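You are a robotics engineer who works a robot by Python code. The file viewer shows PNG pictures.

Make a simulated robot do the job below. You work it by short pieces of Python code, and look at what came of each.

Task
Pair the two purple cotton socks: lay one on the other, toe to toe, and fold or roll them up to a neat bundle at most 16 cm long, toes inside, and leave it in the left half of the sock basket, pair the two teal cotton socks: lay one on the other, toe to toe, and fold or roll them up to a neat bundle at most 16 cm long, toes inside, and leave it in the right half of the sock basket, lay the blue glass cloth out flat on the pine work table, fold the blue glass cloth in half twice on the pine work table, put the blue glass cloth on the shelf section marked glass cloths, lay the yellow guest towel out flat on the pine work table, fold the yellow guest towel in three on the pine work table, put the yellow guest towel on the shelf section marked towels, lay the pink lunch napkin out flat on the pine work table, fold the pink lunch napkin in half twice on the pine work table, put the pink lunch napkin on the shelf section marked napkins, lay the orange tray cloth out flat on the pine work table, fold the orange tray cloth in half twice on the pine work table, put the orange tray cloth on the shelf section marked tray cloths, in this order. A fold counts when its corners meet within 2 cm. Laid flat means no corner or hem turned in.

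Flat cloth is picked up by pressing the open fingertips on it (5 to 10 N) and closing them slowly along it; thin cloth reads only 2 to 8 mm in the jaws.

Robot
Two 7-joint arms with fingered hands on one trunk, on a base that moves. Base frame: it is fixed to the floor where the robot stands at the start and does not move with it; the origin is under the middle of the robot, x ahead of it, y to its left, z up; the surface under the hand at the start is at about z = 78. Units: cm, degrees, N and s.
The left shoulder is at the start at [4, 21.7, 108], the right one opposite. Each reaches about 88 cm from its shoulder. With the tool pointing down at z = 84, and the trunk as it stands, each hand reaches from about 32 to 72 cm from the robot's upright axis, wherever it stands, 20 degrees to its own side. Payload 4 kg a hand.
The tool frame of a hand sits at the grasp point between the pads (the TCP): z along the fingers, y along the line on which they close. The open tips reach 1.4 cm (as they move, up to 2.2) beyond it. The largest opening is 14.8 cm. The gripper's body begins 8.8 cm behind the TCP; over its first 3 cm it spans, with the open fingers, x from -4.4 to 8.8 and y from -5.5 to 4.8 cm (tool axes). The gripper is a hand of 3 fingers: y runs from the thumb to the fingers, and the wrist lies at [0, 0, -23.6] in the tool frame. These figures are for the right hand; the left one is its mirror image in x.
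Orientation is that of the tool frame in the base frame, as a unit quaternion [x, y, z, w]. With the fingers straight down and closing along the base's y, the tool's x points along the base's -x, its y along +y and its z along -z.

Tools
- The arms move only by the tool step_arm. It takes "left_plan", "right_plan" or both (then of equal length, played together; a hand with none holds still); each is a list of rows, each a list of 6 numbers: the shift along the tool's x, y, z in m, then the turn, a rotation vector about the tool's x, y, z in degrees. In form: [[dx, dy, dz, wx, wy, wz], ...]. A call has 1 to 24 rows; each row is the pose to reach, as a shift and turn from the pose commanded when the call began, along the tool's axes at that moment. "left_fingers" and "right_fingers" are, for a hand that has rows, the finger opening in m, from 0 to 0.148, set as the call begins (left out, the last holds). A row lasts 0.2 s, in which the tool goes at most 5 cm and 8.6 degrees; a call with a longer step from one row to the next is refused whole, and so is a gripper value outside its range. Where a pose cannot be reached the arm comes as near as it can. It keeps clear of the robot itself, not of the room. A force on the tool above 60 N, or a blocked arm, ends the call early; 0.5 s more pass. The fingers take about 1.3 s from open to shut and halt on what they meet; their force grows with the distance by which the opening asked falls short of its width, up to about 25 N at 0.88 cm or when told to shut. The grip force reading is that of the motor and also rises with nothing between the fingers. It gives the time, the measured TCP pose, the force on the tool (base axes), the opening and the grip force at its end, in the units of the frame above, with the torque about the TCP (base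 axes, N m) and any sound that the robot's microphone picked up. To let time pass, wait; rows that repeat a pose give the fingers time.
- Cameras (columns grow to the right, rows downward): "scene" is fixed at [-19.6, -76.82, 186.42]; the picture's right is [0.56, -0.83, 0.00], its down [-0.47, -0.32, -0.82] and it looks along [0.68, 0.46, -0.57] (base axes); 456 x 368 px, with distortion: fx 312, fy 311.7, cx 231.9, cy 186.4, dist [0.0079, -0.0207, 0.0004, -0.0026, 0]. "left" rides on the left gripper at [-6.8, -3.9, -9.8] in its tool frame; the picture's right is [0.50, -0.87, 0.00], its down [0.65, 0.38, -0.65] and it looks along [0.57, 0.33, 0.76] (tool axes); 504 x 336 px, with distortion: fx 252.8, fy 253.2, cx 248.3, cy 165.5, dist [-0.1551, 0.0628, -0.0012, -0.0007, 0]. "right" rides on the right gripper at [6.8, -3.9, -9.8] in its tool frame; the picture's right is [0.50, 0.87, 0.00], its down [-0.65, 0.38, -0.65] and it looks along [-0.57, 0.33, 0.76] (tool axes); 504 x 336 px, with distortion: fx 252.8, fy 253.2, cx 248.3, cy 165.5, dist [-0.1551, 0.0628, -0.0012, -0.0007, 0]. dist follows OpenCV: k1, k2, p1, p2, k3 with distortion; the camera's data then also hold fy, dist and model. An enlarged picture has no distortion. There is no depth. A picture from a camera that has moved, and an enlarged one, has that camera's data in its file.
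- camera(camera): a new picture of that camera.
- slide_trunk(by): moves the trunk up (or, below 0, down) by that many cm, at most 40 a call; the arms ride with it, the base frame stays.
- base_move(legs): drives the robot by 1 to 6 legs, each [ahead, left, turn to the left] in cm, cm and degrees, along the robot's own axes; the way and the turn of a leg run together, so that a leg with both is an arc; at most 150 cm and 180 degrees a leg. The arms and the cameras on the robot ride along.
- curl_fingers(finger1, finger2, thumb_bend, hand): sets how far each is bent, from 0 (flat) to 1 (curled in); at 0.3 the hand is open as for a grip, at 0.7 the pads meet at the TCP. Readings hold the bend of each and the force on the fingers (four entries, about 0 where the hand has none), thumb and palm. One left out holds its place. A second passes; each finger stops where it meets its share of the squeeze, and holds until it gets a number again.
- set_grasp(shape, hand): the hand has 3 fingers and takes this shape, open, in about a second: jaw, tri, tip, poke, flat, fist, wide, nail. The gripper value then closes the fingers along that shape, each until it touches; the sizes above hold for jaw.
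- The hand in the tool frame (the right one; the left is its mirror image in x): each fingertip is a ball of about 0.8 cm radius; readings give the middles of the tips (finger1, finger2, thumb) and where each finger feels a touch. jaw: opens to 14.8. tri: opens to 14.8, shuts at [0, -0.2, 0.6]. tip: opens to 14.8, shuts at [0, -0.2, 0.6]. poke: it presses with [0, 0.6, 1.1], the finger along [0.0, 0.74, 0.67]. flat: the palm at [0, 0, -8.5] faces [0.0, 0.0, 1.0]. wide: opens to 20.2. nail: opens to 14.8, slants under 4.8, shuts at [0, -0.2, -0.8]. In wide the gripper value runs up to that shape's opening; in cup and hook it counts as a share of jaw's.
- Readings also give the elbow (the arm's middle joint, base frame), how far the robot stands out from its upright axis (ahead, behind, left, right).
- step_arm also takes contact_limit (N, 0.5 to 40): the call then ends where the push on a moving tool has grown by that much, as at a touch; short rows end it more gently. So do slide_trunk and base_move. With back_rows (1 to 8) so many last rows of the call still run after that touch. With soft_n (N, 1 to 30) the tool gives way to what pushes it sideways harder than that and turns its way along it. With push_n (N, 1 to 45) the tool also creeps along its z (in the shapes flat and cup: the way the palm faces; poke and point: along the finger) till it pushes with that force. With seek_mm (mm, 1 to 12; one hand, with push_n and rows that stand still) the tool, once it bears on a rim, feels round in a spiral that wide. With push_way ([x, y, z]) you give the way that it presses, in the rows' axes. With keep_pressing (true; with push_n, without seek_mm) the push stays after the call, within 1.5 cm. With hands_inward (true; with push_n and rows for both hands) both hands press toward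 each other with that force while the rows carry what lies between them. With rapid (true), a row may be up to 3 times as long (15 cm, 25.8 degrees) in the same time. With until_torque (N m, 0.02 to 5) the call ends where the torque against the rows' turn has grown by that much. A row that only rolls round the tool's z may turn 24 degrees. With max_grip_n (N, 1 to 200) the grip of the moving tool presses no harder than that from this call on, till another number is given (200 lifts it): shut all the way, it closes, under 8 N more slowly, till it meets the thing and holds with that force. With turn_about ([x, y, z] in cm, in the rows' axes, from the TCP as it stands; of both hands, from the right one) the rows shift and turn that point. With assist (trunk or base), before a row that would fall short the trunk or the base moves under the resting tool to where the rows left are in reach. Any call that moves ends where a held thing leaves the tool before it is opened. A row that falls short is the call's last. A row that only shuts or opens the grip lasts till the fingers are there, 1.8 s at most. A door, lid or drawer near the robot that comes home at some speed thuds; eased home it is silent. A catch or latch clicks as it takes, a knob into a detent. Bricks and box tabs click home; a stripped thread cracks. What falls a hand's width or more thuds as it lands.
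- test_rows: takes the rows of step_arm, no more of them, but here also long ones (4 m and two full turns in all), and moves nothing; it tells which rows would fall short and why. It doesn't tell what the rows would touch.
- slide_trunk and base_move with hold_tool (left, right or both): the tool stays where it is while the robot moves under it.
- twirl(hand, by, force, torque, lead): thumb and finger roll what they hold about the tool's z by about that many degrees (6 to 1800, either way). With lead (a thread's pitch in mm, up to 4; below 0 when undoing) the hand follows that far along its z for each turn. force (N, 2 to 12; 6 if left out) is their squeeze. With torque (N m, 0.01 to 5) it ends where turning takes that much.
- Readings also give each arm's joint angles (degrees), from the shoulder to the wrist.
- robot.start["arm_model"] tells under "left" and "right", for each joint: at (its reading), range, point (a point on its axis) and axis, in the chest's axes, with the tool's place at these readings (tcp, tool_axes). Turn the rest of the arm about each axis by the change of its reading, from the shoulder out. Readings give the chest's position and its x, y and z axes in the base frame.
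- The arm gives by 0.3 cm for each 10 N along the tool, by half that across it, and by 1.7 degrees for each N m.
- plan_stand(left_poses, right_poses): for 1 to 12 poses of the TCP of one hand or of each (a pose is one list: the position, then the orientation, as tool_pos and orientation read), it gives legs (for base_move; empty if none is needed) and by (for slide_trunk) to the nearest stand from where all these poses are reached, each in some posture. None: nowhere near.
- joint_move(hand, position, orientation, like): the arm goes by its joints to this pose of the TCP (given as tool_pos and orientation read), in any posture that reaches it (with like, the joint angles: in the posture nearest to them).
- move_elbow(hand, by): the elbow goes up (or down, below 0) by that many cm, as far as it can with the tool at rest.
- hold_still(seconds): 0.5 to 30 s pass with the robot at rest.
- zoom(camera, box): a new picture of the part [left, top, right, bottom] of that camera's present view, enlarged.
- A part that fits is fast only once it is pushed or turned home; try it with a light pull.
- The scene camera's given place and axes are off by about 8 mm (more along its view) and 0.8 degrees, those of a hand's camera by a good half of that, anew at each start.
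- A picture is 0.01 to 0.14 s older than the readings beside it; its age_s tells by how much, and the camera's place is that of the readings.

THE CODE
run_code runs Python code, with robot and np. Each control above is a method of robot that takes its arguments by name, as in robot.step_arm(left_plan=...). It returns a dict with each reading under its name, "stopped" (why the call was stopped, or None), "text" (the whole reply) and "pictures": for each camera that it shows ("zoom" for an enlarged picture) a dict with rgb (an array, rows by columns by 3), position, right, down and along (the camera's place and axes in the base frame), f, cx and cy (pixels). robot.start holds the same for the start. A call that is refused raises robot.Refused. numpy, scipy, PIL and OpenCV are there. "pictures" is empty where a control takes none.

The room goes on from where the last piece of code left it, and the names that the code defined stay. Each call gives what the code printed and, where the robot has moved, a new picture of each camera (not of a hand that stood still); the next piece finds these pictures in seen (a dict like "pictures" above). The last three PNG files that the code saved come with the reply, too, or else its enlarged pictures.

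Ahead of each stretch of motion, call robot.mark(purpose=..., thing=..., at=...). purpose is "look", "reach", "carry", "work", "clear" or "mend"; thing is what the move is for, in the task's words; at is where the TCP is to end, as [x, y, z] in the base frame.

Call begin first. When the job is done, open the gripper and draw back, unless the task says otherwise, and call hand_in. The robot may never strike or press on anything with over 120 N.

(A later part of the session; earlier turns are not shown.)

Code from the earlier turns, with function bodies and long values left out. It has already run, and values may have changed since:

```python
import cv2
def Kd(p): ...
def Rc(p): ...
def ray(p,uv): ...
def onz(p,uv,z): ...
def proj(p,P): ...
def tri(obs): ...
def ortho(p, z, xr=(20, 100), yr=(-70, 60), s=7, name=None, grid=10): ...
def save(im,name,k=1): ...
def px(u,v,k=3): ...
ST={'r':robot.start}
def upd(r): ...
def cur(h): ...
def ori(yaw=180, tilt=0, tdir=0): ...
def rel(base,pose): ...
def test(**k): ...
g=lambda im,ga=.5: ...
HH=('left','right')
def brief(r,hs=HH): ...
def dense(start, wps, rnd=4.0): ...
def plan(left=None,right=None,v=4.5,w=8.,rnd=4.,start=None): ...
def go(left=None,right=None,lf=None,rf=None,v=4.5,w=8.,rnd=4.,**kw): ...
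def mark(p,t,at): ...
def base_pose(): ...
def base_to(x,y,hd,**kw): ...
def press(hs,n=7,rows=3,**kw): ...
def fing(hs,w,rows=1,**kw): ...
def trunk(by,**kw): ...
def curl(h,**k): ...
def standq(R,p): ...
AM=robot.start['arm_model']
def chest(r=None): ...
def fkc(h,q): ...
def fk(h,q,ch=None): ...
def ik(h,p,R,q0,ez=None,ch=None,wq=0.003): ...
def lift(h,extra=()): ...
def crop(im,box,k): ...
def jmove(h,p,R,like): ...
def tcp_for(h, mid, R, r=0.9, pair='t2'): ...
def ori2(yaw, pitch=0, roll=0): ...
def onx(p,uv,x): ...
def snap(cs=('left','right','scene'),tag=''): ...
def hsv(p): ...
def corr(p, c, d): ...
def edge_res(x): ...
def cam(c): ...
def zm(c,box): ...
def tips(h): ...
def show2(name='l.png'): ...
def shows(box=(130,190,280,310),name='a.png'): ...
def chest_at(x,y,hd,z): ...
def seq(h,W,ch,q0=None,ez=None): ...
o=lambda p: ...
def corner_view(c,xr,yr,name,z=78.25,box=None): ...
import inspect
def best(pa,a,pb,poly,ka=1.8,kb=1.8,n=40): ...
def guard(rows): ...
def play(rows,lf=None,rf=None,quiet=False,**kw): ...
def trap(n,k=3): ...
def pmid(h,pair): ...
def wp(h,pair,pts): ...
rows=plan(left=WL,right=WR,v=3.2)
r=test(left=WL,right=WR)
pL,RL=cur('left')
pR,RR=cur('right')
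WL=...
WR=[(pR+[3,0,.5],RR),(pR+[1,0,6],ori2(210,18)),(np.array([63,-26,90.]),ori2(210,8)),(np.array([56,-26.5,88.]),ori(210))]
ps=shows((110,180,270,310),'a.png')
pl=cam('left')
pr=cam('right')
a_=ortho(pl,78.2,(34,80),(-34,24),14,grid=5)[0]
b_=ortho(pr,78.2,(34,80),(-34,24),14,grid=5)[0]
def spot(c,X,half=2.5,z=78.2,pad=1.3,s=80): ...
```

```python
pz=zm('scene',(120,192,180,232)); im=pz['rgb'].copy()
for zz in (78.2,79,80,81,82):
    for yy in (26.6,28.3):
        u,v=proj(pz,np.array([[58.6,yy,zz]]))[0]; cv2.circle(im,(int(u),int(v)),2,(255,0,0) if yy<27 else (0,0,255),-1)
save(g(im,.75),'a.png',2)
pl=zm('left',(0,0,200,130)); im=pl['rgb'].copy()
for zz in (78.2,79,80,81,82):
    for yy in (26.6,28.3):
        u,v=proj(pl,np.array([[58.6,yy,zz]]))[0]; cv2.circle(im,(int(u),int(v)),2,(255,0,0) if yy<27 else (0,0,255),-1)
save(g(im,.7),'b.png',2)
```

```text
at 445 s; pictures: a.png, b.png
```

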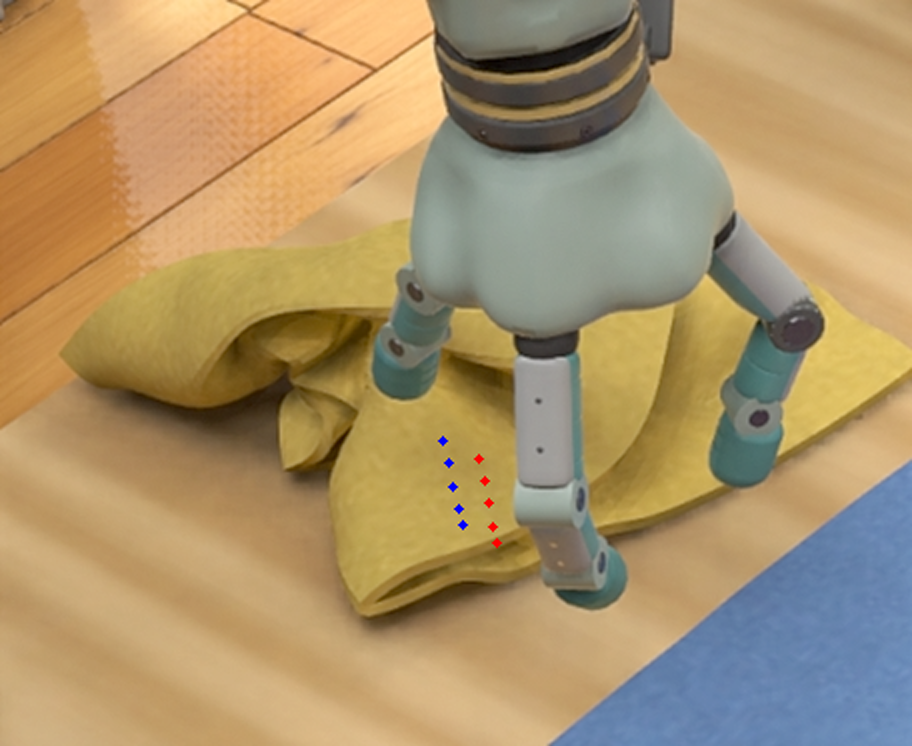

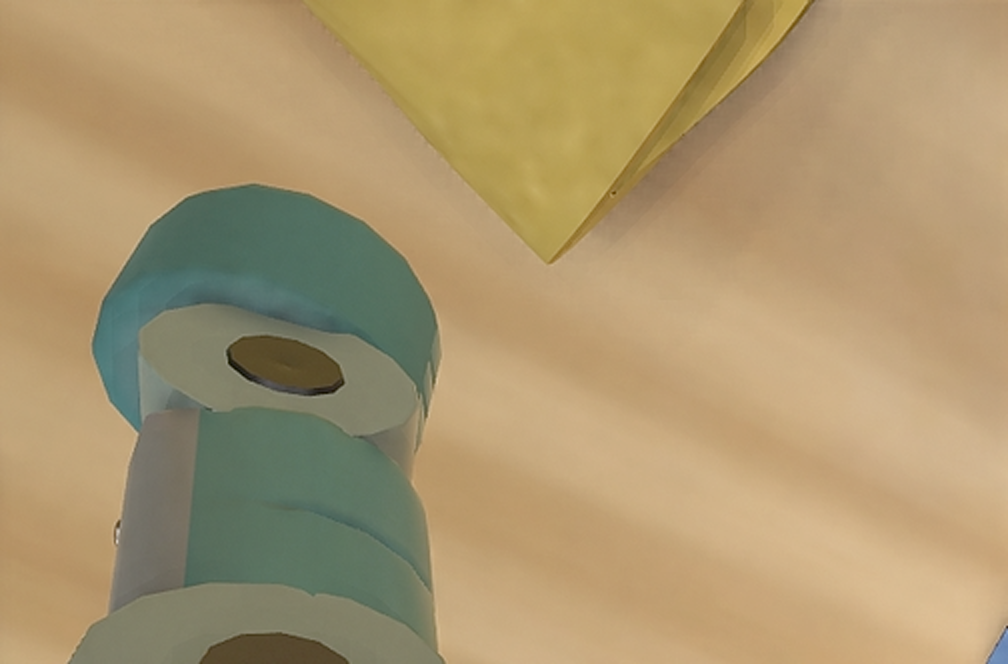

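```python
def over(h,pair,mid,R_,z):
    p_=np.array([mid[0],mid[1],0.])-R_.apply(pmid(h,pair)); p_[2]=z; return p_
mark('reach','blue glass cloth',(58.6,17.3,79.6))
curl('left',finger1=.06); curl('right',finger2=.55)
RL=ori(150.8); RR=ori(210.8)
qL=over('left','t2',(58.62,15.5),RL,80.1); qR=over('right','t2',(58.33,-24.3),RR,82.5)
go(left=[(qL+[0,0,2],RL),(qL,RL)],right=[(qR+[0,0,2],RR),(qR,RR)],rnd=1,v=3)
press('left',8,rows=5)
print(tips('left'),(tips('left')[1]+tips('left')[2])/2, ST['r']['left_finger forces'])
```

```text
left bend [0.06, 0.55, 0.55] tips [[-9.38, 5.39, -0.99], [3.11, 1.74, 0.54], [-0.01, -3.49, 0.54]] w 11.57 g 0.1 ff [0.1, 0.1, 0.1, 0.0, 0.0, 0.0] F [0.4, 0.3, 0.1] None
right bend [0.2, 0.61, 0.55] tips [[8.09, 4.76, 0.0], [-2.25, 1.26, 0.53], [-0.04, -3.55, 0.63]] w 10.05 g 0.1 ff [0.1, 0.0, 0.0, 0.0, 0.0, 0.0] F [1.3, -0.5, -1.1] None
L p [58.43, 17.14, 80.18] F [-0.7, 0.0, 0.3] w 11.61 g 0.1 q [83, 23, -108, 75, -115, 82, 0] el [40, 36, 114]
R p [57.83, -25.83, 82.4] F [1.3, 0.2, -0.2] w 10.05 g 0.0 q [72, 41, -82, 80, -134, 100, -22] el [34, -41, 110]
L p [58.45, 16.95, 79.51] F [0.6, 0.9, 9.2] w 11.6 g 0.0 q [82, 23, -107, 74, -115, 81, 0] el [40, 35, 114]
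[[58.33 27.77 80.51]
 [55.36 15.08 79.02]
 [61.57 15.26 78.91]] [58.46 15.17 78.97] [0.1, 0.0, 0.1, 0.0, 0.0, 0.1]
at 451 s; pictures: scene, right, left
```

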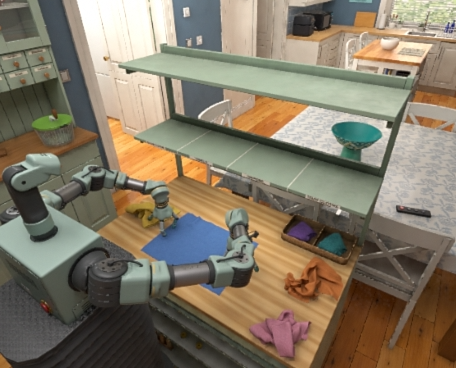

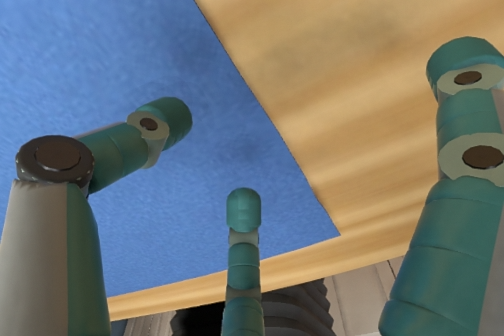

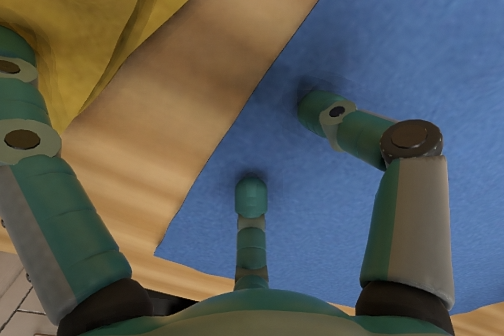

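```python
p0,R0=cur('left')
play({'left':[(p0+[0,0,.6],R0),(p0+[.22,.3,.6],R0),(p0+[.22,.3,.35],R0)]},quiet=True)
press('left',8,rows=4)
tl=tips('left'); print(cur('left')[0],(tl[1]+tl[2])/2)
mark('work','blue glass cloth',cur('left')[0])
curl('left',finger2=.75,thumb_bend=.75)
ps=shows((110,180,270,310),'a.png')
save(np.vstack([np.hstack([spot('scene',(75.1,-26.5)),spot('scene',(41.6,-27))]),np.hstack([spot('right',(41.6,-26.5)),spot('right',(58,-26))])]),'b.png')
```

```text
L p [58.6, 17.32, 79.63] F [0.5, 0.6, 0.0] w 11.65 g 0.0 q [82, 23, -108, 74, -115, 81, -1] el [40, 36, 114]
STOPPED stopped in row 3 (left hand): the held thing left the tool; the commanded pose is now the measured one
L p [58.74, 17.19, 79.54] F [-1.1, 1.6, 8.6] w 11.59 g 0.0 q [82, 23, -107, 73, -115, 81, -1] el [39, 35, 114]
[58.74 17.19 79.54] [58.72 15.47 79.  ]
left bend [0.06, 0.67, 0.71] tips [[-9.38, 5.42, -1.11], [1.37, 0.85, 0.4], [0.04, -0.35, 0.27]] w 9.67 g 0.1 ff [0.1, 0.0, 0.1, 0.0, 0.0, 0.0] F [0.7, -1.4, 5.5] None
at 455 s; pictures: scene, left, a.png, b.png
```

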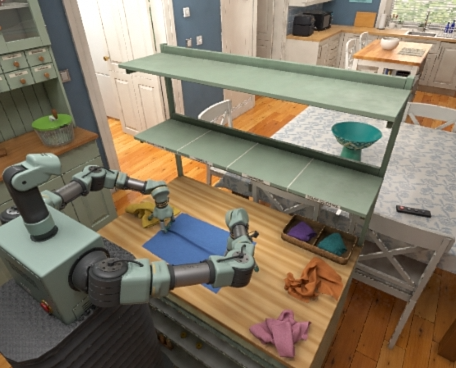

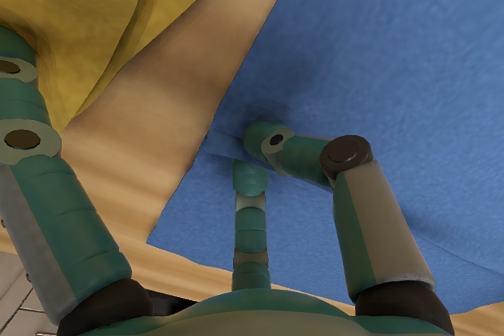

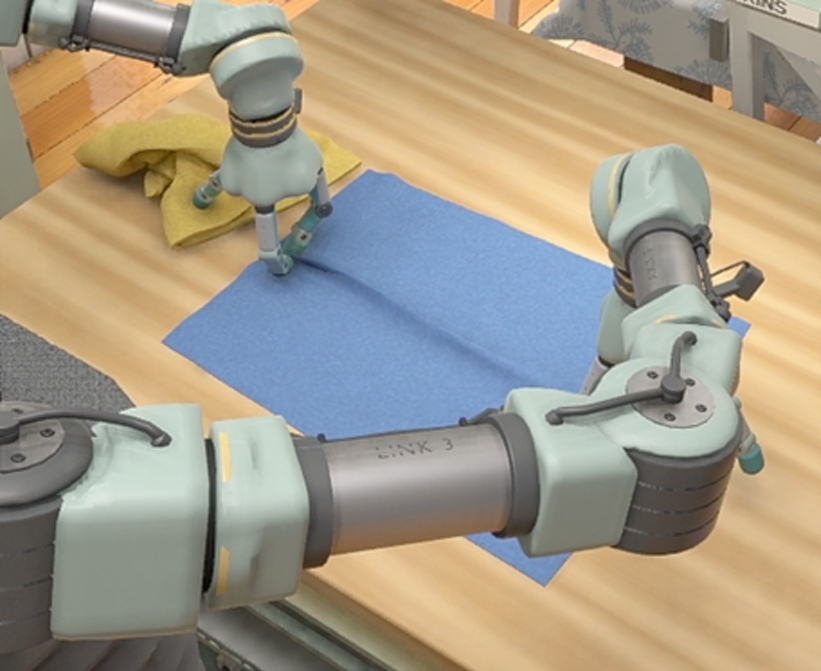

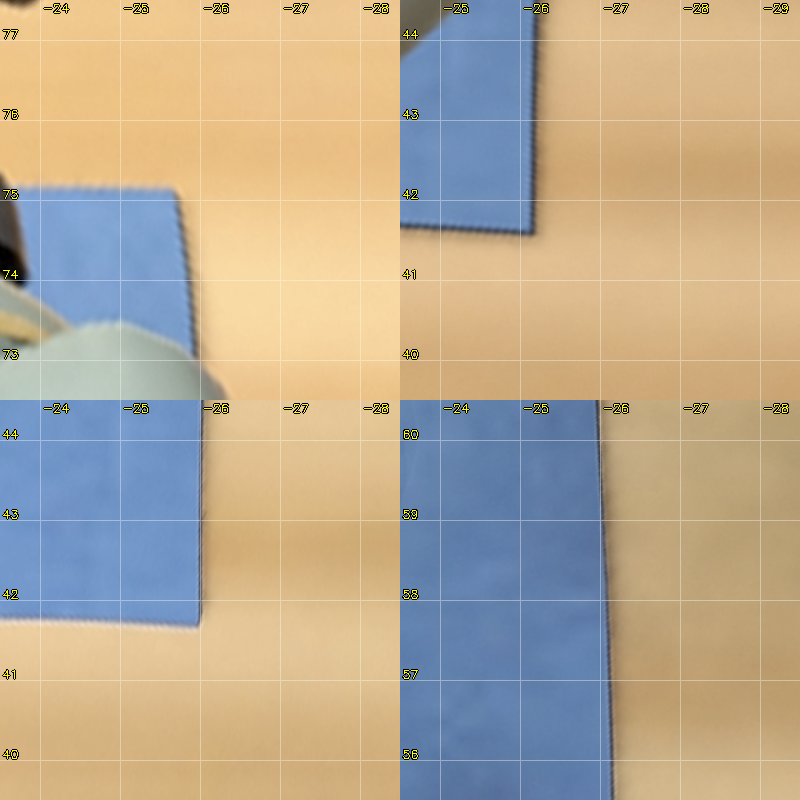

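```python
r=upd(robot.camera(camera='right')) if False else None
RR=ori(210.8)
qR=over('right','t2',(58.40,-23.3),RR,80.05)
mark('reach','blue glass cloth',qR)
play({'right':[(qR+[0,0,1.2],RR),(qR+[0,0,.3],RR),(qR,RR)]},quiet=True)
press('right',8,rows=5)
tr=tips('right'); print(cur('right')[0],(tr[1]+tr[2])/2,tr)
```

```text
R p [58.5, -25.18, 79.57] F [0.0, 0.8, 8.8] w 10.01 g 0.1 q [69, 38, -82, 75, -134, 96, -23] el [35, -40, 109]
[ 58.5  -25.18  79.57] [ 58.46 -23.38  78.93] [[ 58.6  -34.57  79.53]
 [ 55.41 -23.46  78.92]
 [ 61.52 -23.31  78.95]]
at 457 s; pictures: scene, right
```

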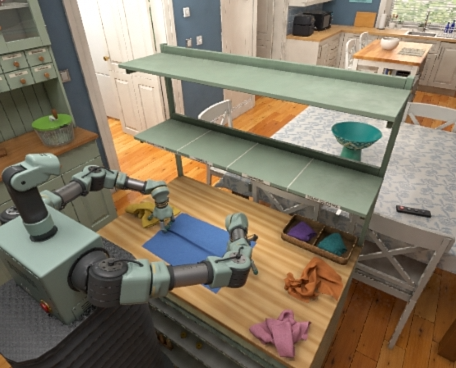

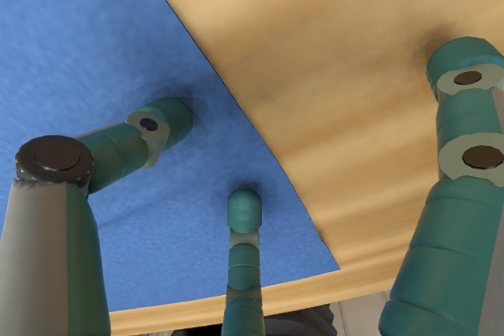

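```python
p0,R0=cur('left')
mark('work','blue glass cloth',(59.5,-25,96.5))
play({'left':[(p0+[0,-.4,.5],R0),(p0+[0,-1.4,.7],R0)]},quiet=True)
curl('right',finger2=.75,thumb_bend=.75)
pL,RL=cur('left'); pR,RR=cur('right'); print(pL,pR)
aL=lift('left')['left']; aR=lift('right')['right']
eL=np.array([59.5,pL[1],96.8]); eR=np.array([59.5,pR[1],96.8])
b=plan(left=[(eL,ori(150))],right=[(eR,ori(210))],start={'left':aL[-1],'right':aR[-1]},v=2.6)
play({'left':aL+b['left'],'right':aR+b['right']})
ps=shows((110,180,270,310),'a.png')
```

```text
right bend [0.2, 0.67, 0.7] tips [[8.09, 4.76, 0.0], [-1.33, 0.82, 0.41], [0.04, -0.44, 0.15]] w 8.04 g 0.0 ff [0.1, 0.0, 0.0, 0.0, 0.1, 0.0] F [-0.1, 1.1, 5.6] None
[58.5  15.93 79.7 ] [ 58.55 -25.06  79.34]
L p [59.87, 15.78, 97.11] F [0.3, -0.3, 0.4] w 9.66 g 0.0 q [100, 23, -106, 77, -107, 97, -8] el [39, 35, 125]
R p [59.42, -25.09, 96.55] F [0.7, -0.1, 0.1] w 7.95 g 0.1 q [89, 40, -86, 80, -130, 115, -27] el [36, -41, 119]
at 464 s; pictures: scene, right, left, a.png
```

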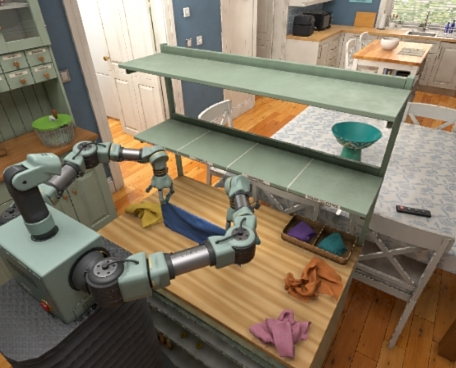

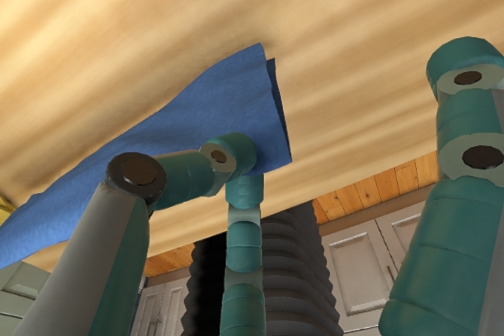

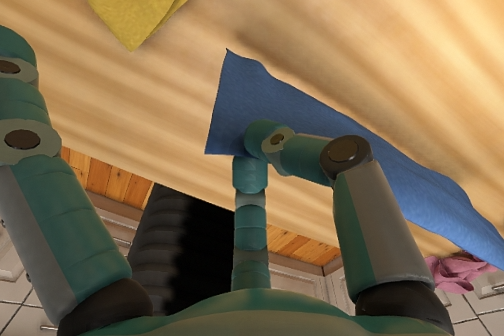

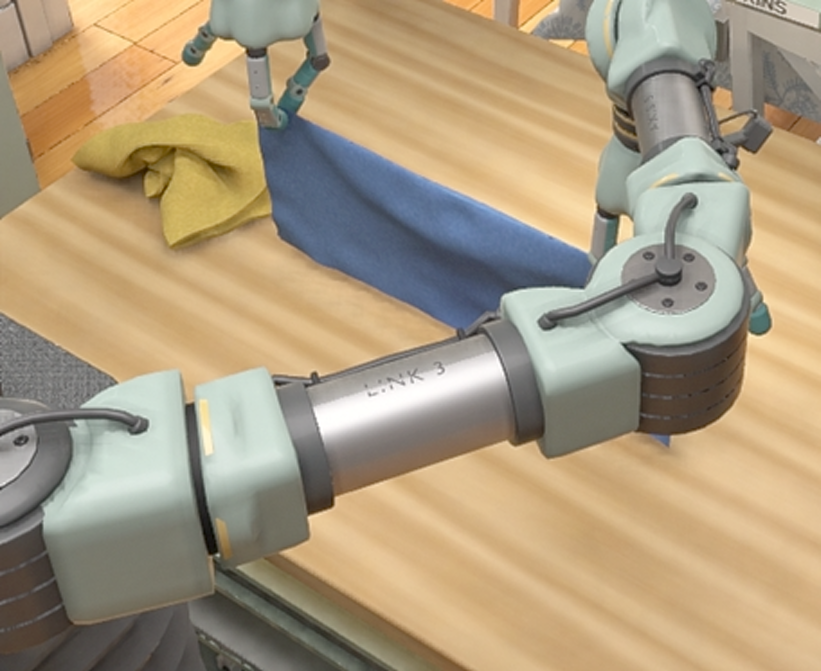

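```python
yL=(tips('left')[1]+tips('left')[2])[1]/2; yR=(tips('right')[1]+tips('right')[2])[1]/2; print(yL,yR)
path=[(57.5,93.,3),(52.5,87.,10),(46.5,82.2,16),(43.2,80.4,18)]
WL=wp('left','t2',[((x_,yL,z_),ori2(150,a_)) for x_,z_,a_ in path])
WR=wp('right','t2',[((x_,yR,z_),ori2(210,a_)) for x_,z_,a_ in path])
r=test(left=WL,right=WR)
if 'every row is in reach' in r['text']:
    mark('work','blue glass cloth',WR[-1][0])
    go(left=WL,right=WR,v=2.2,rnd=3)
    ps=shows((110,180,270,310),'a.png')
    print(tips('left'),tips('right'))
```

```text
15.332288547614215 -24.711153270915915
every row is in reach
left fingertips at the last pose, as now bent (base frame): [[43.0, 26.8, 81.6], [42.3, 15.4, 79.9], [43.7, 15.8, 80.4]]
right fingertips at the last pose, as now bent (base frame): [[43.6, -34.5, 80.8], [42.6, -24.5, 79.9], [43.8, -25.1, 80.7]]
L p [43.31, 16.0, 80.7] F [-0.5, 0.5, -0.1] w 9.65 g 0.2 q [82, 34, -116, 127, -160, 88, 48] el [37, 42, 114]
R p [43.43, -25.07, 81.04] F [0.3, -0.2, -0.4] w 7.87 g 0.1 q [56, 61, -82, 128, -161, 91, 15] el [23, -50, 108]
[[42.97 26.83 81.61]
 [42.38 15.36 79.85]
 [43.79 15.74 80.41]] [[ 43.34 -34.46  80.93]
 [ 42.46 -24.36  80.07]
 [ 43.6  -25.01  80.9 ]]
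at 470 s; pictures: scene, right, left, a.png
```

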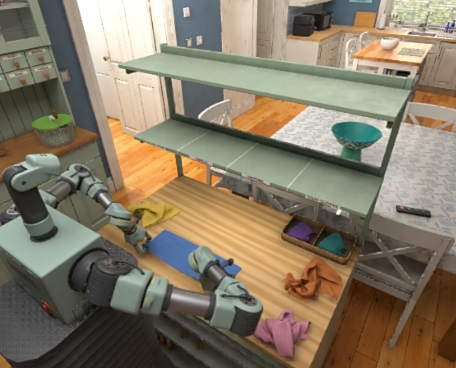

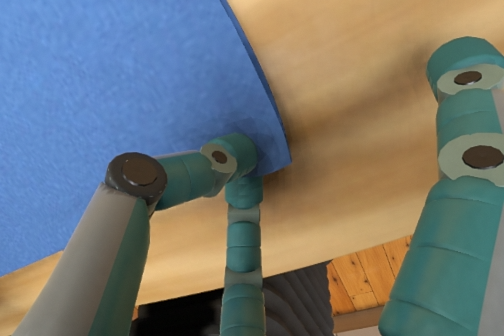

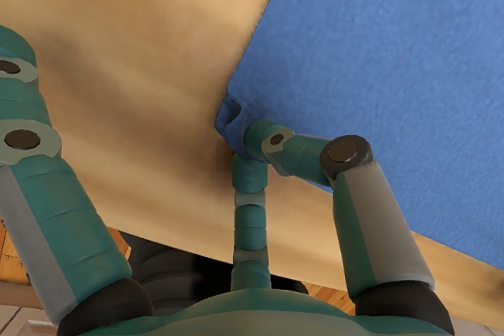

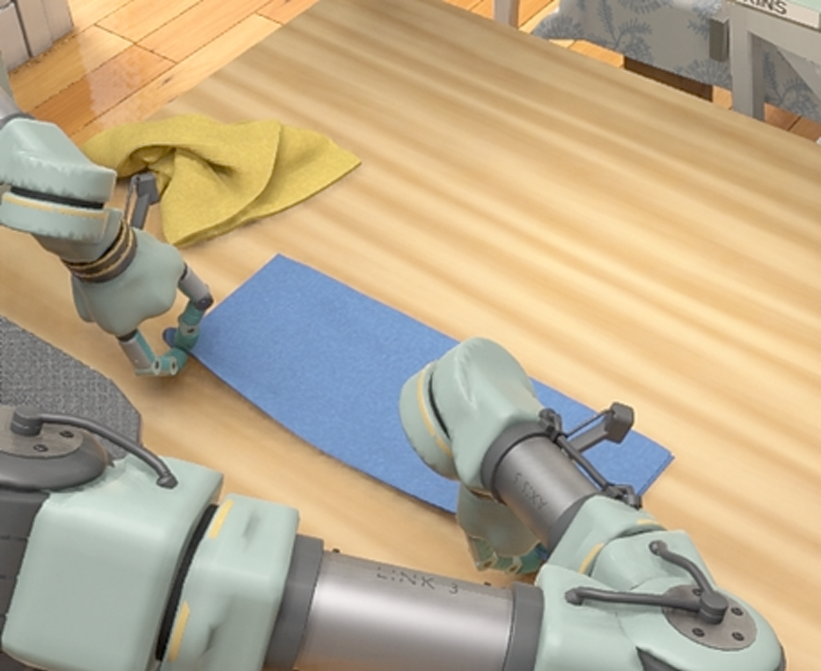

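```python
save(np.hstack([spot('scene',(58,17.5),z=78.35),spot('scene',(58,-27),z=78.35)]),'a.png')
z=zm('left',(190,70,300,180)); save(g(z['rgb'],.55),'b.png',1.6)
z=zm('scene',(130,235,165,265)); save(g(z['rgb'],.6),'c.png',1.6)
```

```text
at 471 s; pictures: a.png, b.png, c.png
```

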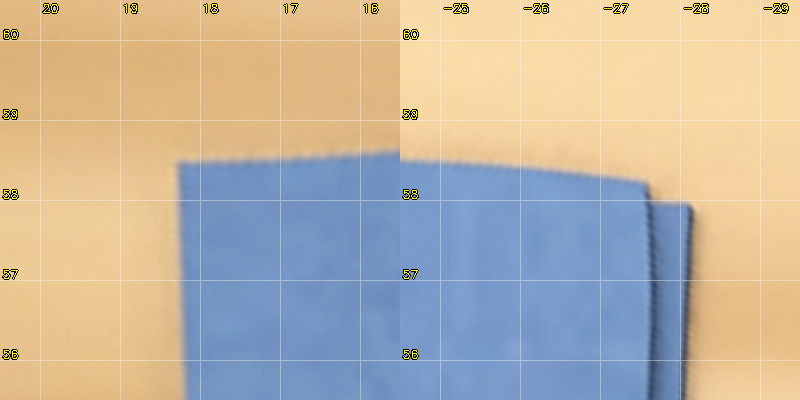

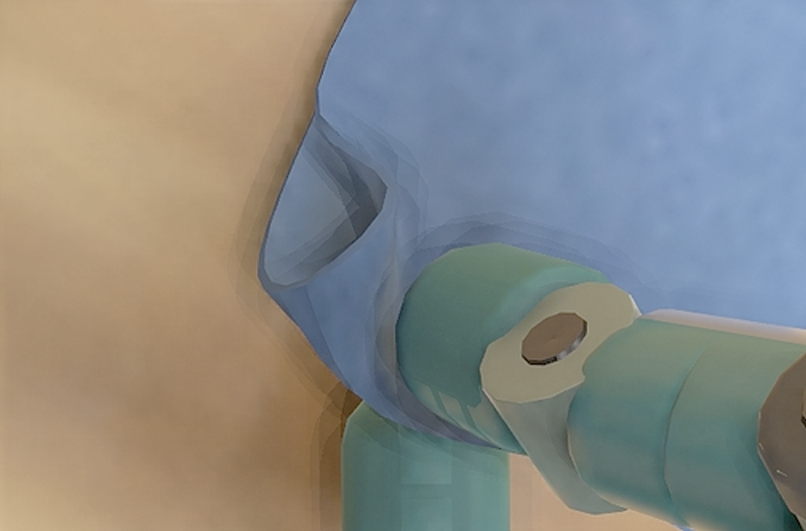

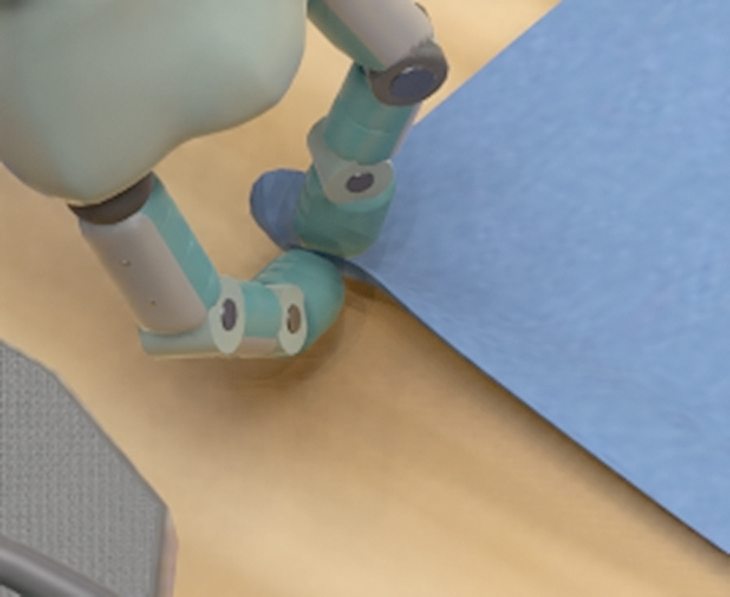

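```python
mark('clear','blue glass cloth',(46,-22,92))
curl('left',finger2=.55,thumb_bend=.55); curl('right',finger2=.55,thumb_bend=.55)
pL,RL=cur('left'); pR,RR=cur('right')
WL=[(pL+[-1.2,0,1.5],RL),(pL+[-1,0,6],ori2(152,12)),(np.array([45,13,93.]),ori(185))]
WR=[(pR+[-1.2,0,1.5],RR),(pR+[-1,0,6],ori2(212,12)),(np.array([50,-21,93.]),ori(245))]
go(left=WL,right=WR,rnd=1.5,v=3.5)
ps=shows((110,180,270,310),'a.png')
pl=cam('left'); pr=cam('right')
save(g(pl['rgb'],.7),'b.png',2); save(g(pr['rgb'],.7),'c.png',2)
```

```text
left bend [0.06, 0.55, 0.55] tips [[-9.34, 5.48, -1.01], [3.06, 1.76, 0.59], [0.03, -3.56, 0.69]] w 11.58 g 0.0 ff [0.0, 0.1, 0.0, 0.0, 0.0, 0.0] F [-0.3, -0.4, 0.0] None
right bend [0.2, 0.55, 0.55] tips [[8.09, 4.76, 0.0], [-3.08, 1.7, 0.61], [-0.02, -3.45, 0.67]] w 10.02 g 0.1 ff [0.1, 0.0, 0.1, 0.0, 0.1, 0.0] F [0.1, -0.2, 1.5] None
L p [44.92, 12.96, 93.07] F [0.2, 0.1, -0.2] w 11.59 g 0.0 q [91, 31, -97, 115, -123, 101, 57] el [38, 40, 120]
R p [49.97, -20.95, 92.87] F [0.1, 0.7, -0.4] w 10.06 g 0.0 q [84, 46, -87, 107, -130, 110, -40] el [33, -44, 117]
at 476 s; pictures: scene, right, left, a.png, b.png, c.png
```

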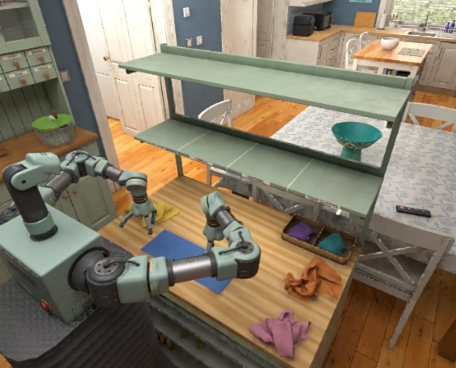

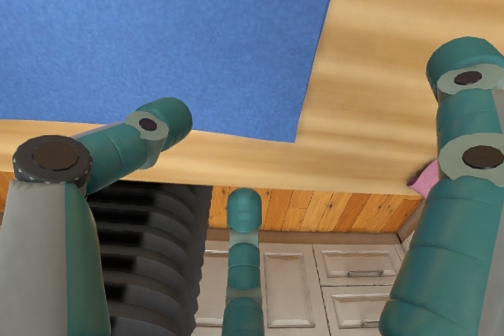

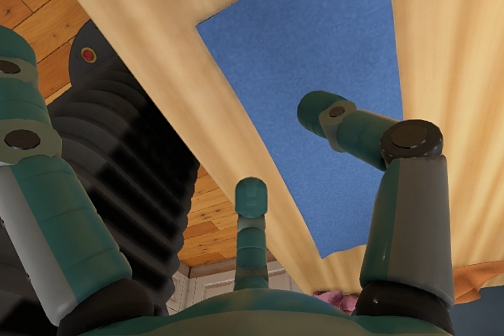

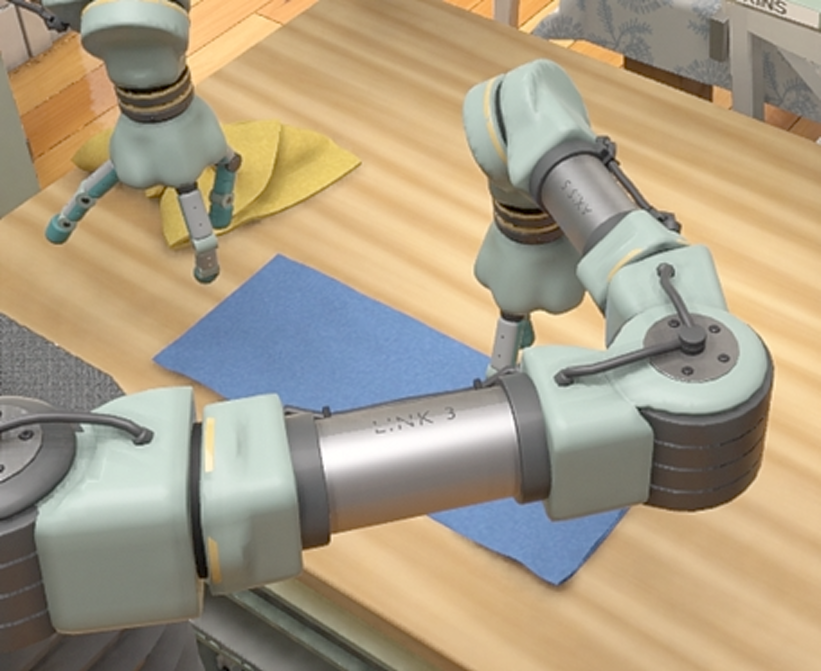

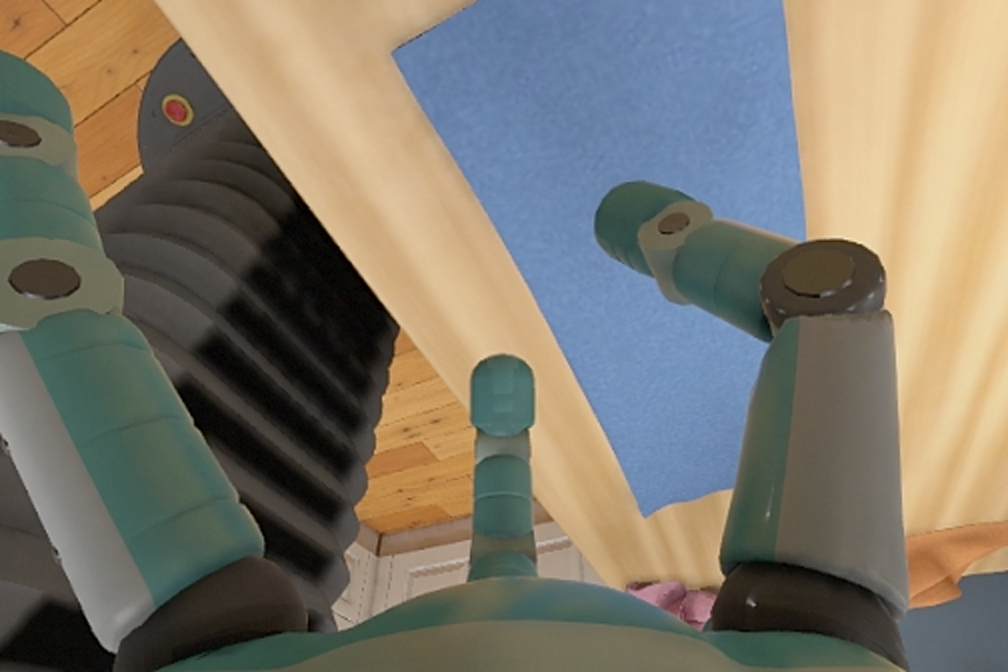

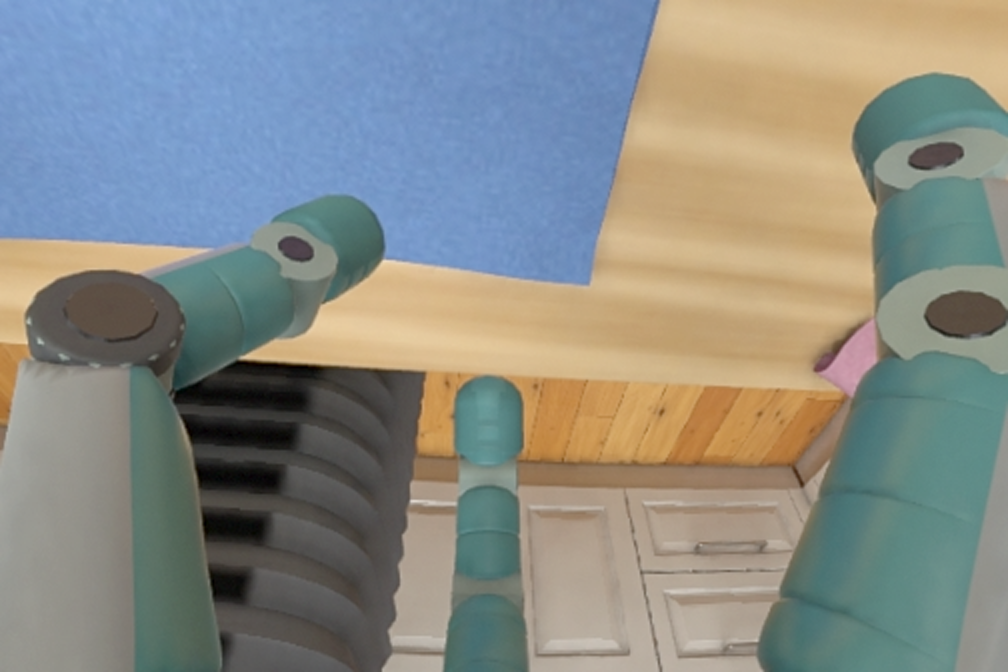

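```python
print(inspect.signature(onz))
print('plinth',onz(pr,px(600,464,2),0),onz(pr,px(795,466,2),0),onz(pr,px(840,400,2),0), onz(pl,px(380,535,2),0))
pc=cam('scene')
for uv in [(118,215),(105,228),(60,243),(150,187)]: print(uv,onz(pc,uv,0))
a_=ortho(pl,78.3,(36,64),(-32,22),15,grid=5)[0]; b_=ortho(pr,78.3,(36,64),(-32,22),15,grid=5)[0]; c_=ortho(ps,78.3,(36,64),(-32,22),15,grid=5)[0]
save(g(np.vstack([np.hstack([a_[:,:480],b_[:,480:]]),c_]),.8),'a.png')
print({h:AM[h]['range'] for h in HH})
z=zm('scene',(0,130,170,330)); save(g(z['rgb'],.7),'b.png',1.8)
```

```text
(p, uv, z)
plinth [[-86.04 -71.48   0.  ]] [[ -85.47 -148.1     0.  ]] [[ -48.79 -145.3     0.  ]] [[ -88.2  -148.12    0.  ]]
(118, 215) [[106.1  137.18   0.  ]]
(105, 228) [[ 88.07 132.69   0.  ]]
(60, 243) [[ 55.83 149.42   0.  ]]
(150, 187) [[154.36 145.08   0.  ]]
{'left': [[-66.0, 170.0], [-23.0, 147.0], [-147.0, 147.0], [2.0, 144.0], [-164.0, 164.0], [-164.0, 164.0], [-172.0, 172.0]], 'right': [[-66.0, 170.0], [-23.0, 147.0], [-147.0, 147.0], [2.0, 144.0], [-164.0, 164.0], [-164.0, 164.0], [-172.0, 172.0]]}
at 476 s; pictures: a.png, b.png
```

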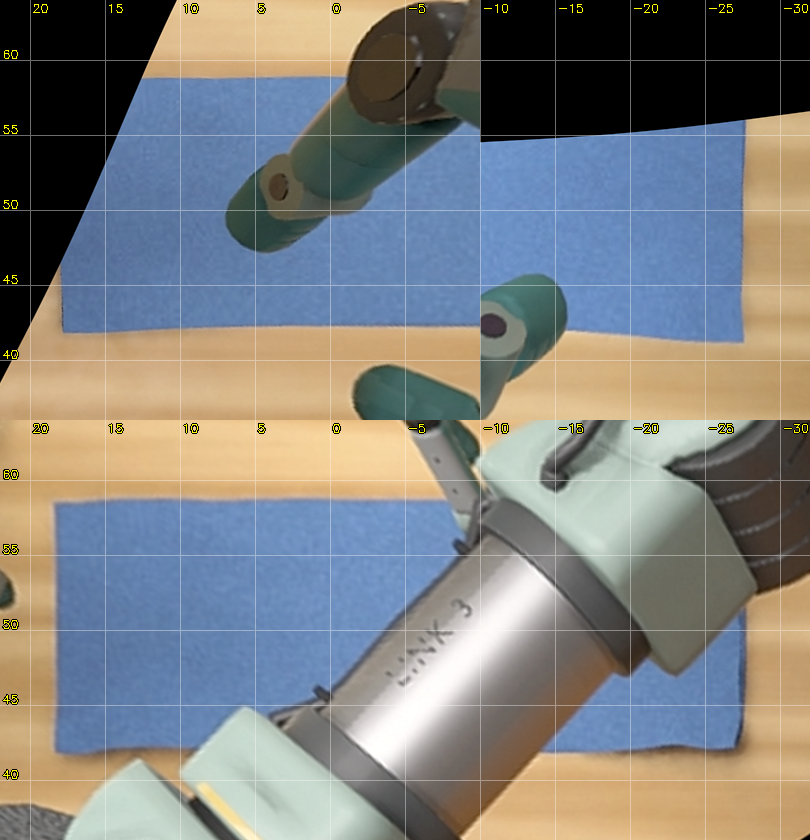

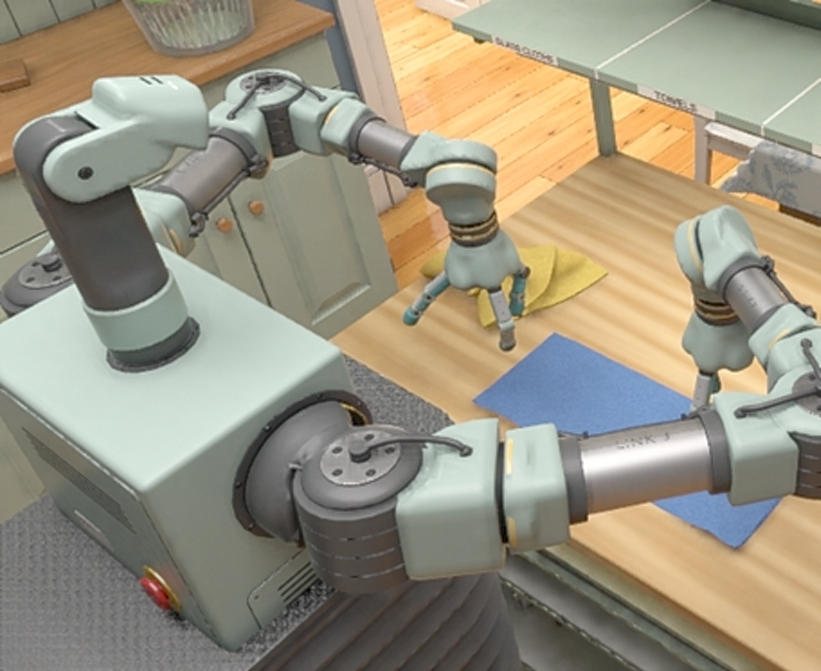

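```python
mark('reach','blue glass cloth',(57.5,-4.8,80))
base_to(2,-5,25)
print(cur('left')[0],cur('right')[0],ST['r']['chest position'])
for gap in (13.6,12.4,11.5):
    print('gap',gap)
    test(left=[(np.array([42,5,90.]),ori(230)),(np.array([58.6-gap,-4.8,80.]),ori(240))],right=[(np.array([58.6,-4.8,90.]),ori(290)),(np.array([58.6,-4.8,80.]),ori(300))])
```

```text
base [2.29, -4.65, 25.7] None
[36.95 23.41 92.96] [55.94 -5.16 92.94] [2.86, -4.66, 119.57]
gap 13.6
every row is in reach
left fingertips at the last pose, as now bent (base frame): [[34.1, -4.9, 81.0], [46.7, -8.0, 79.5], [46.7, -1.9, 79.5]]
right fingertips at the last pose, as now bent (base frame): [[67.9, -5.0, 80.0], [56.8, -8.1, 79.4], [56.8, -1.9, 79.4]]
gap 12.4
every row is in reach
left fingertips at the last pose, as now bent (base frame): [[35.3, -4.9, 81.0], [47.9, -8.0, 79.5], [47.9, -1.9, 79.5]]
right fingertips at the last pose, as now bent (base frame): [[67.9, -5.0, 80.0], [56.8, -8.1, 79.4], [56.8, -1.9, 79.4]]
gap 11.5
every row is in reach
left fingertips at the last pose, as now bent (base frame): [[36.2, -4.9, 81.0], [48.8, -8.0, 79.5], [48.8, -1.9, 79.5]]
right fingertips at the last pose, as now bent (base frame): [[67.9, -5.0, 80.0], [56.8, -8.1, 79.4], [56.8, -1.9, 79.4]]
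at 478 s; pictures: scene, right, left
```

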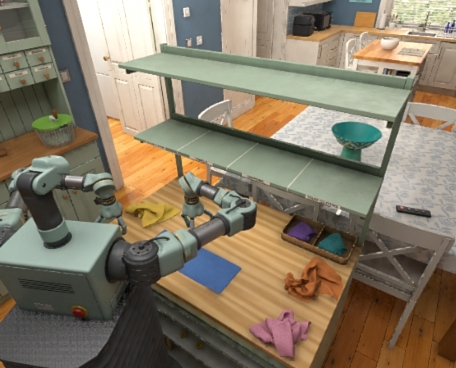

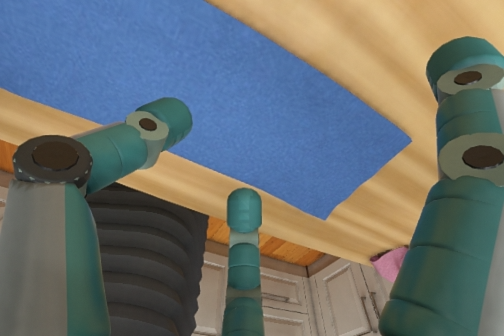

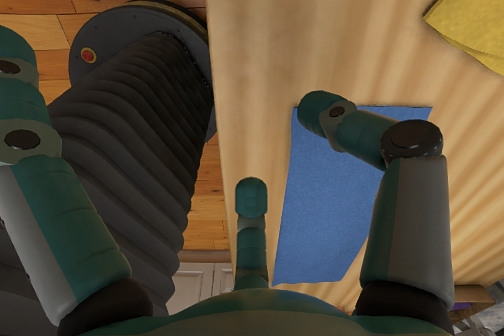

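```python
for gap in (10.5,9,6):
    print('gap',gap)
    test(left=[(np.array([42,5,90.]),ori(230)),(np.array([58.6-gap,-4.8,80.]),ori(240))],right=[(np.array([58.6,-4.8,90.]),ori(290)),(np.array([58.6,-4.8,80.]),ori(300))])
save(np.vstack([np.hstack([spot('left',(58,18),z=78.3),spot('right',(58,-28),z=78.3)]),np.hstack([spot('left',(42.5,18),z=78.3),spot('right',(42.5,-27.5),z=78.3)])]),'a.png')
```

```text
gap 10.5
every row is in reach
left fingertips at the last pose, as now bent (base frame): [[37.2, -4.9, 81.0], [49.8, -8.0, 79.5], [49.8, -1.9, 79.4]]
right fingertips at the last pose, as now bent (base frame): [[67.9, -5.0, 80.0], [56.8, -8.1, 79.4], [56.8, -1.9, 79.4]]
gap 9
left hand would fall short: row 2 (row 2: the arm would meet the other arm; short by 1.5 cm and 1.0 degrees; no clear posture reaches the last pose from here; it does with the base 10.0 cm ahead and 0.0 to the left; it does with the tool turned by [4.0, -14.0, 0.0] degrees about the base axes; with assist the robot looks for a place from which the rows are in reach)
left fingertips at the last pose, as now bent (base frame): [[38.7, -4.9, 81.0], [51.3, -8.0, 79.5], [51.3, -1.9, 79.5]]
right fingertips at the last pose, as now bent (base frame): [[67.9, -5.0, 80.0], [56.8, -8.1, 79.4], [56.8, -1.9, 79.4]]
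gap 6
left hand would fall short: row 2 (row 2: the arm would meet the other arm; short by 3.6 cm and 2.0 degrees; no clear posture reaches the last pose from here; it does with the base 10.0 cm ahead and 0.0 to the left; it does with the tool turned by [8.0, -29.0, 0.0] degrees about the base axes; with assist the robot looks for a place from which the rows are in reach)
right hand would fall short: row 2 (row 2: the arm would meet the other arm; short by 1.7 cm and 2.0 degrees; another posture of the arm reaches the last pose; with assist the robot looks for a place from which the rows are in reach)
left fingertips at the last pose, as now bent (base frame): [[41.7, -4.9, 81.0], [54.3, -8.0, 79.5], [54.3, -1.9, 79.5]]
right fingertips at the last pose, as now bent (base frame): [[67.9, -5.0, 80.0], [56.8, -8.1, 79.4], [56.8, -1.9, 79.4]]
at 478 s; pictures: scene, a.png
```

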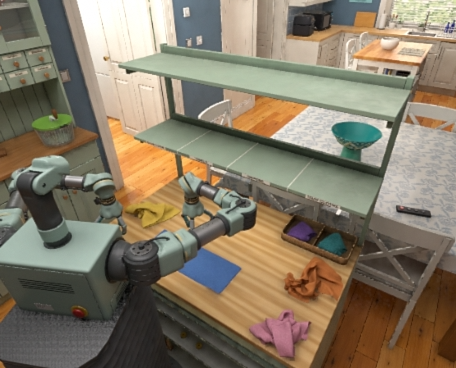

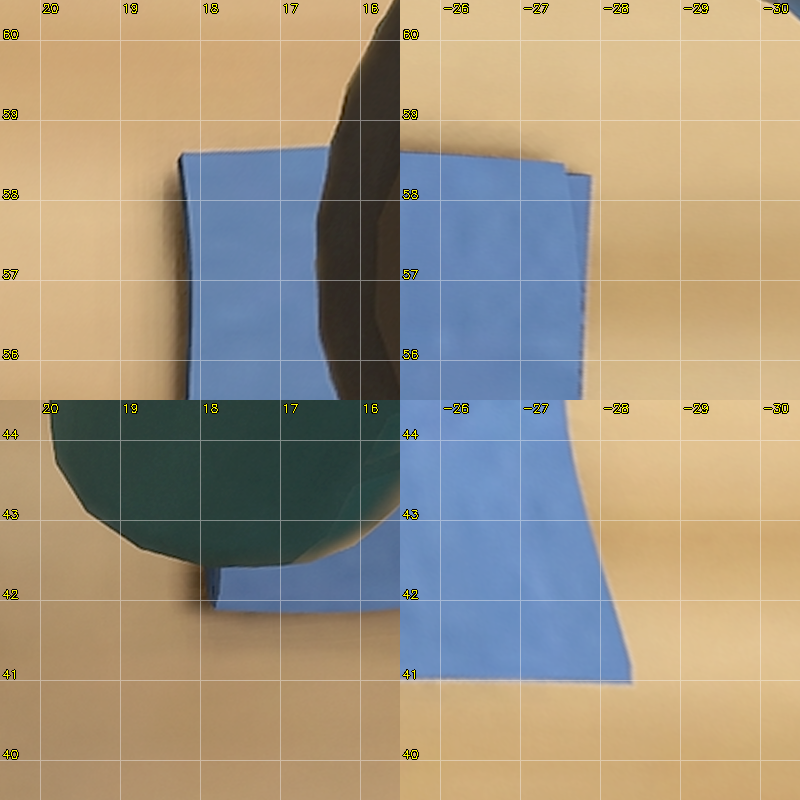

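```python
RL=ori(240); RR=ori(300)
qR=over('right','t2',(56.0,-4.8),RR,80.2); qL=over('left','t2',(45.6,-4.8),RL,83.)
mark('reach','blue glass cloth',qR)
go(left=[(np.array([41,6,90.]),ori(230)),(qL+[0,0,2],RL),(qL,RL)],right=[(qR+[0,0,7],ori(292)),(qR+[0,0,2],RR),(qR,RR)],rnd=1.5,v=4)
tr=tips('right'); e_=np.array([56.0,-4.8])-(tr[1]+tr[2])[:2]/2; print('err',e_)
if abs(e_[1])>.12:
    p0,R0=cur('right'); play({'right':[(p0+[e_[0],e_[1],0],RR)]},quiet=True)
press('right',8,rows=5)
tr=tips('right'); print(cur('right')[0],(tr[1]+tr[2])/2,tr)
```

```text
L p [43.78, -4.99, 83.04] F [0.0, -0.6, 0.6] w 11.59 g 0.0 q [75, -14, -97, 82, -136, 102, 100] el [32, 20, 110]
R p [57.87, -4.85, 80.22] F [0.1, 0.6, 1.7] w 10.06 g 0.1 q [74, 42, -94, 95, -131, 92, -67] el [50, -31, 111]
err [-0.11  0.11]
R p [57.82, -4.86, 79.57] F [-0.7, -1.1, 9.1] w 10.02 g 0.1 q [73, 42, -94, 94, -131, 91, -67] el [50, -31, 111]
[57.82 -4.86 79.57] [56.03 -4.94 79.13] [[67.21 -4.97 79.5 ]
 [55.94 -7.97 79.08]
 [56.12 -1.91 79.18]]
at 482 s; pictures: scene, right, left
```

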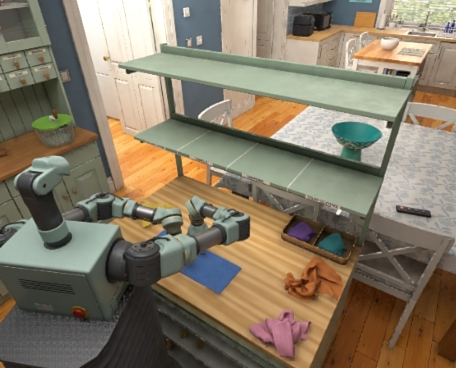

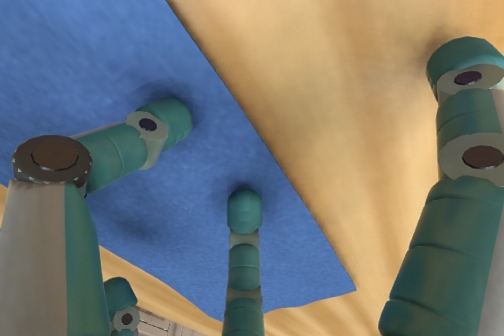

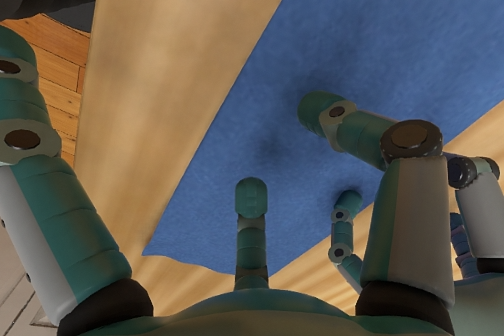

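```python
mark('work','blue glass cloth',cur('right')[0])
curl('right',finger2=.75,thumb_bend=.75)
ps=shows((130,210,260,310),'a.png')
pr=zm('right',(150,60,390,290)); save(g(pr['rgb'],.6),'b.png',1.8)
pl=cam('left'); save(g(pl['rgb'],.6),'c.png',2)
```

```text
right bend [0.2, 0.66, 0.7] tips [[8.09, 4.76, 0.0], [-1.42, 0.83, 0.38], [0.0, -0.29, 0.25]] w 8.01 g 0.1 ff [0.0, 0.0, 0.0, 0.0, 0.0, 0.1] F [-0.8, -0.6, 7.5] None
at 484 s; pictures: scene, right, a.png, b.png, c.png
```

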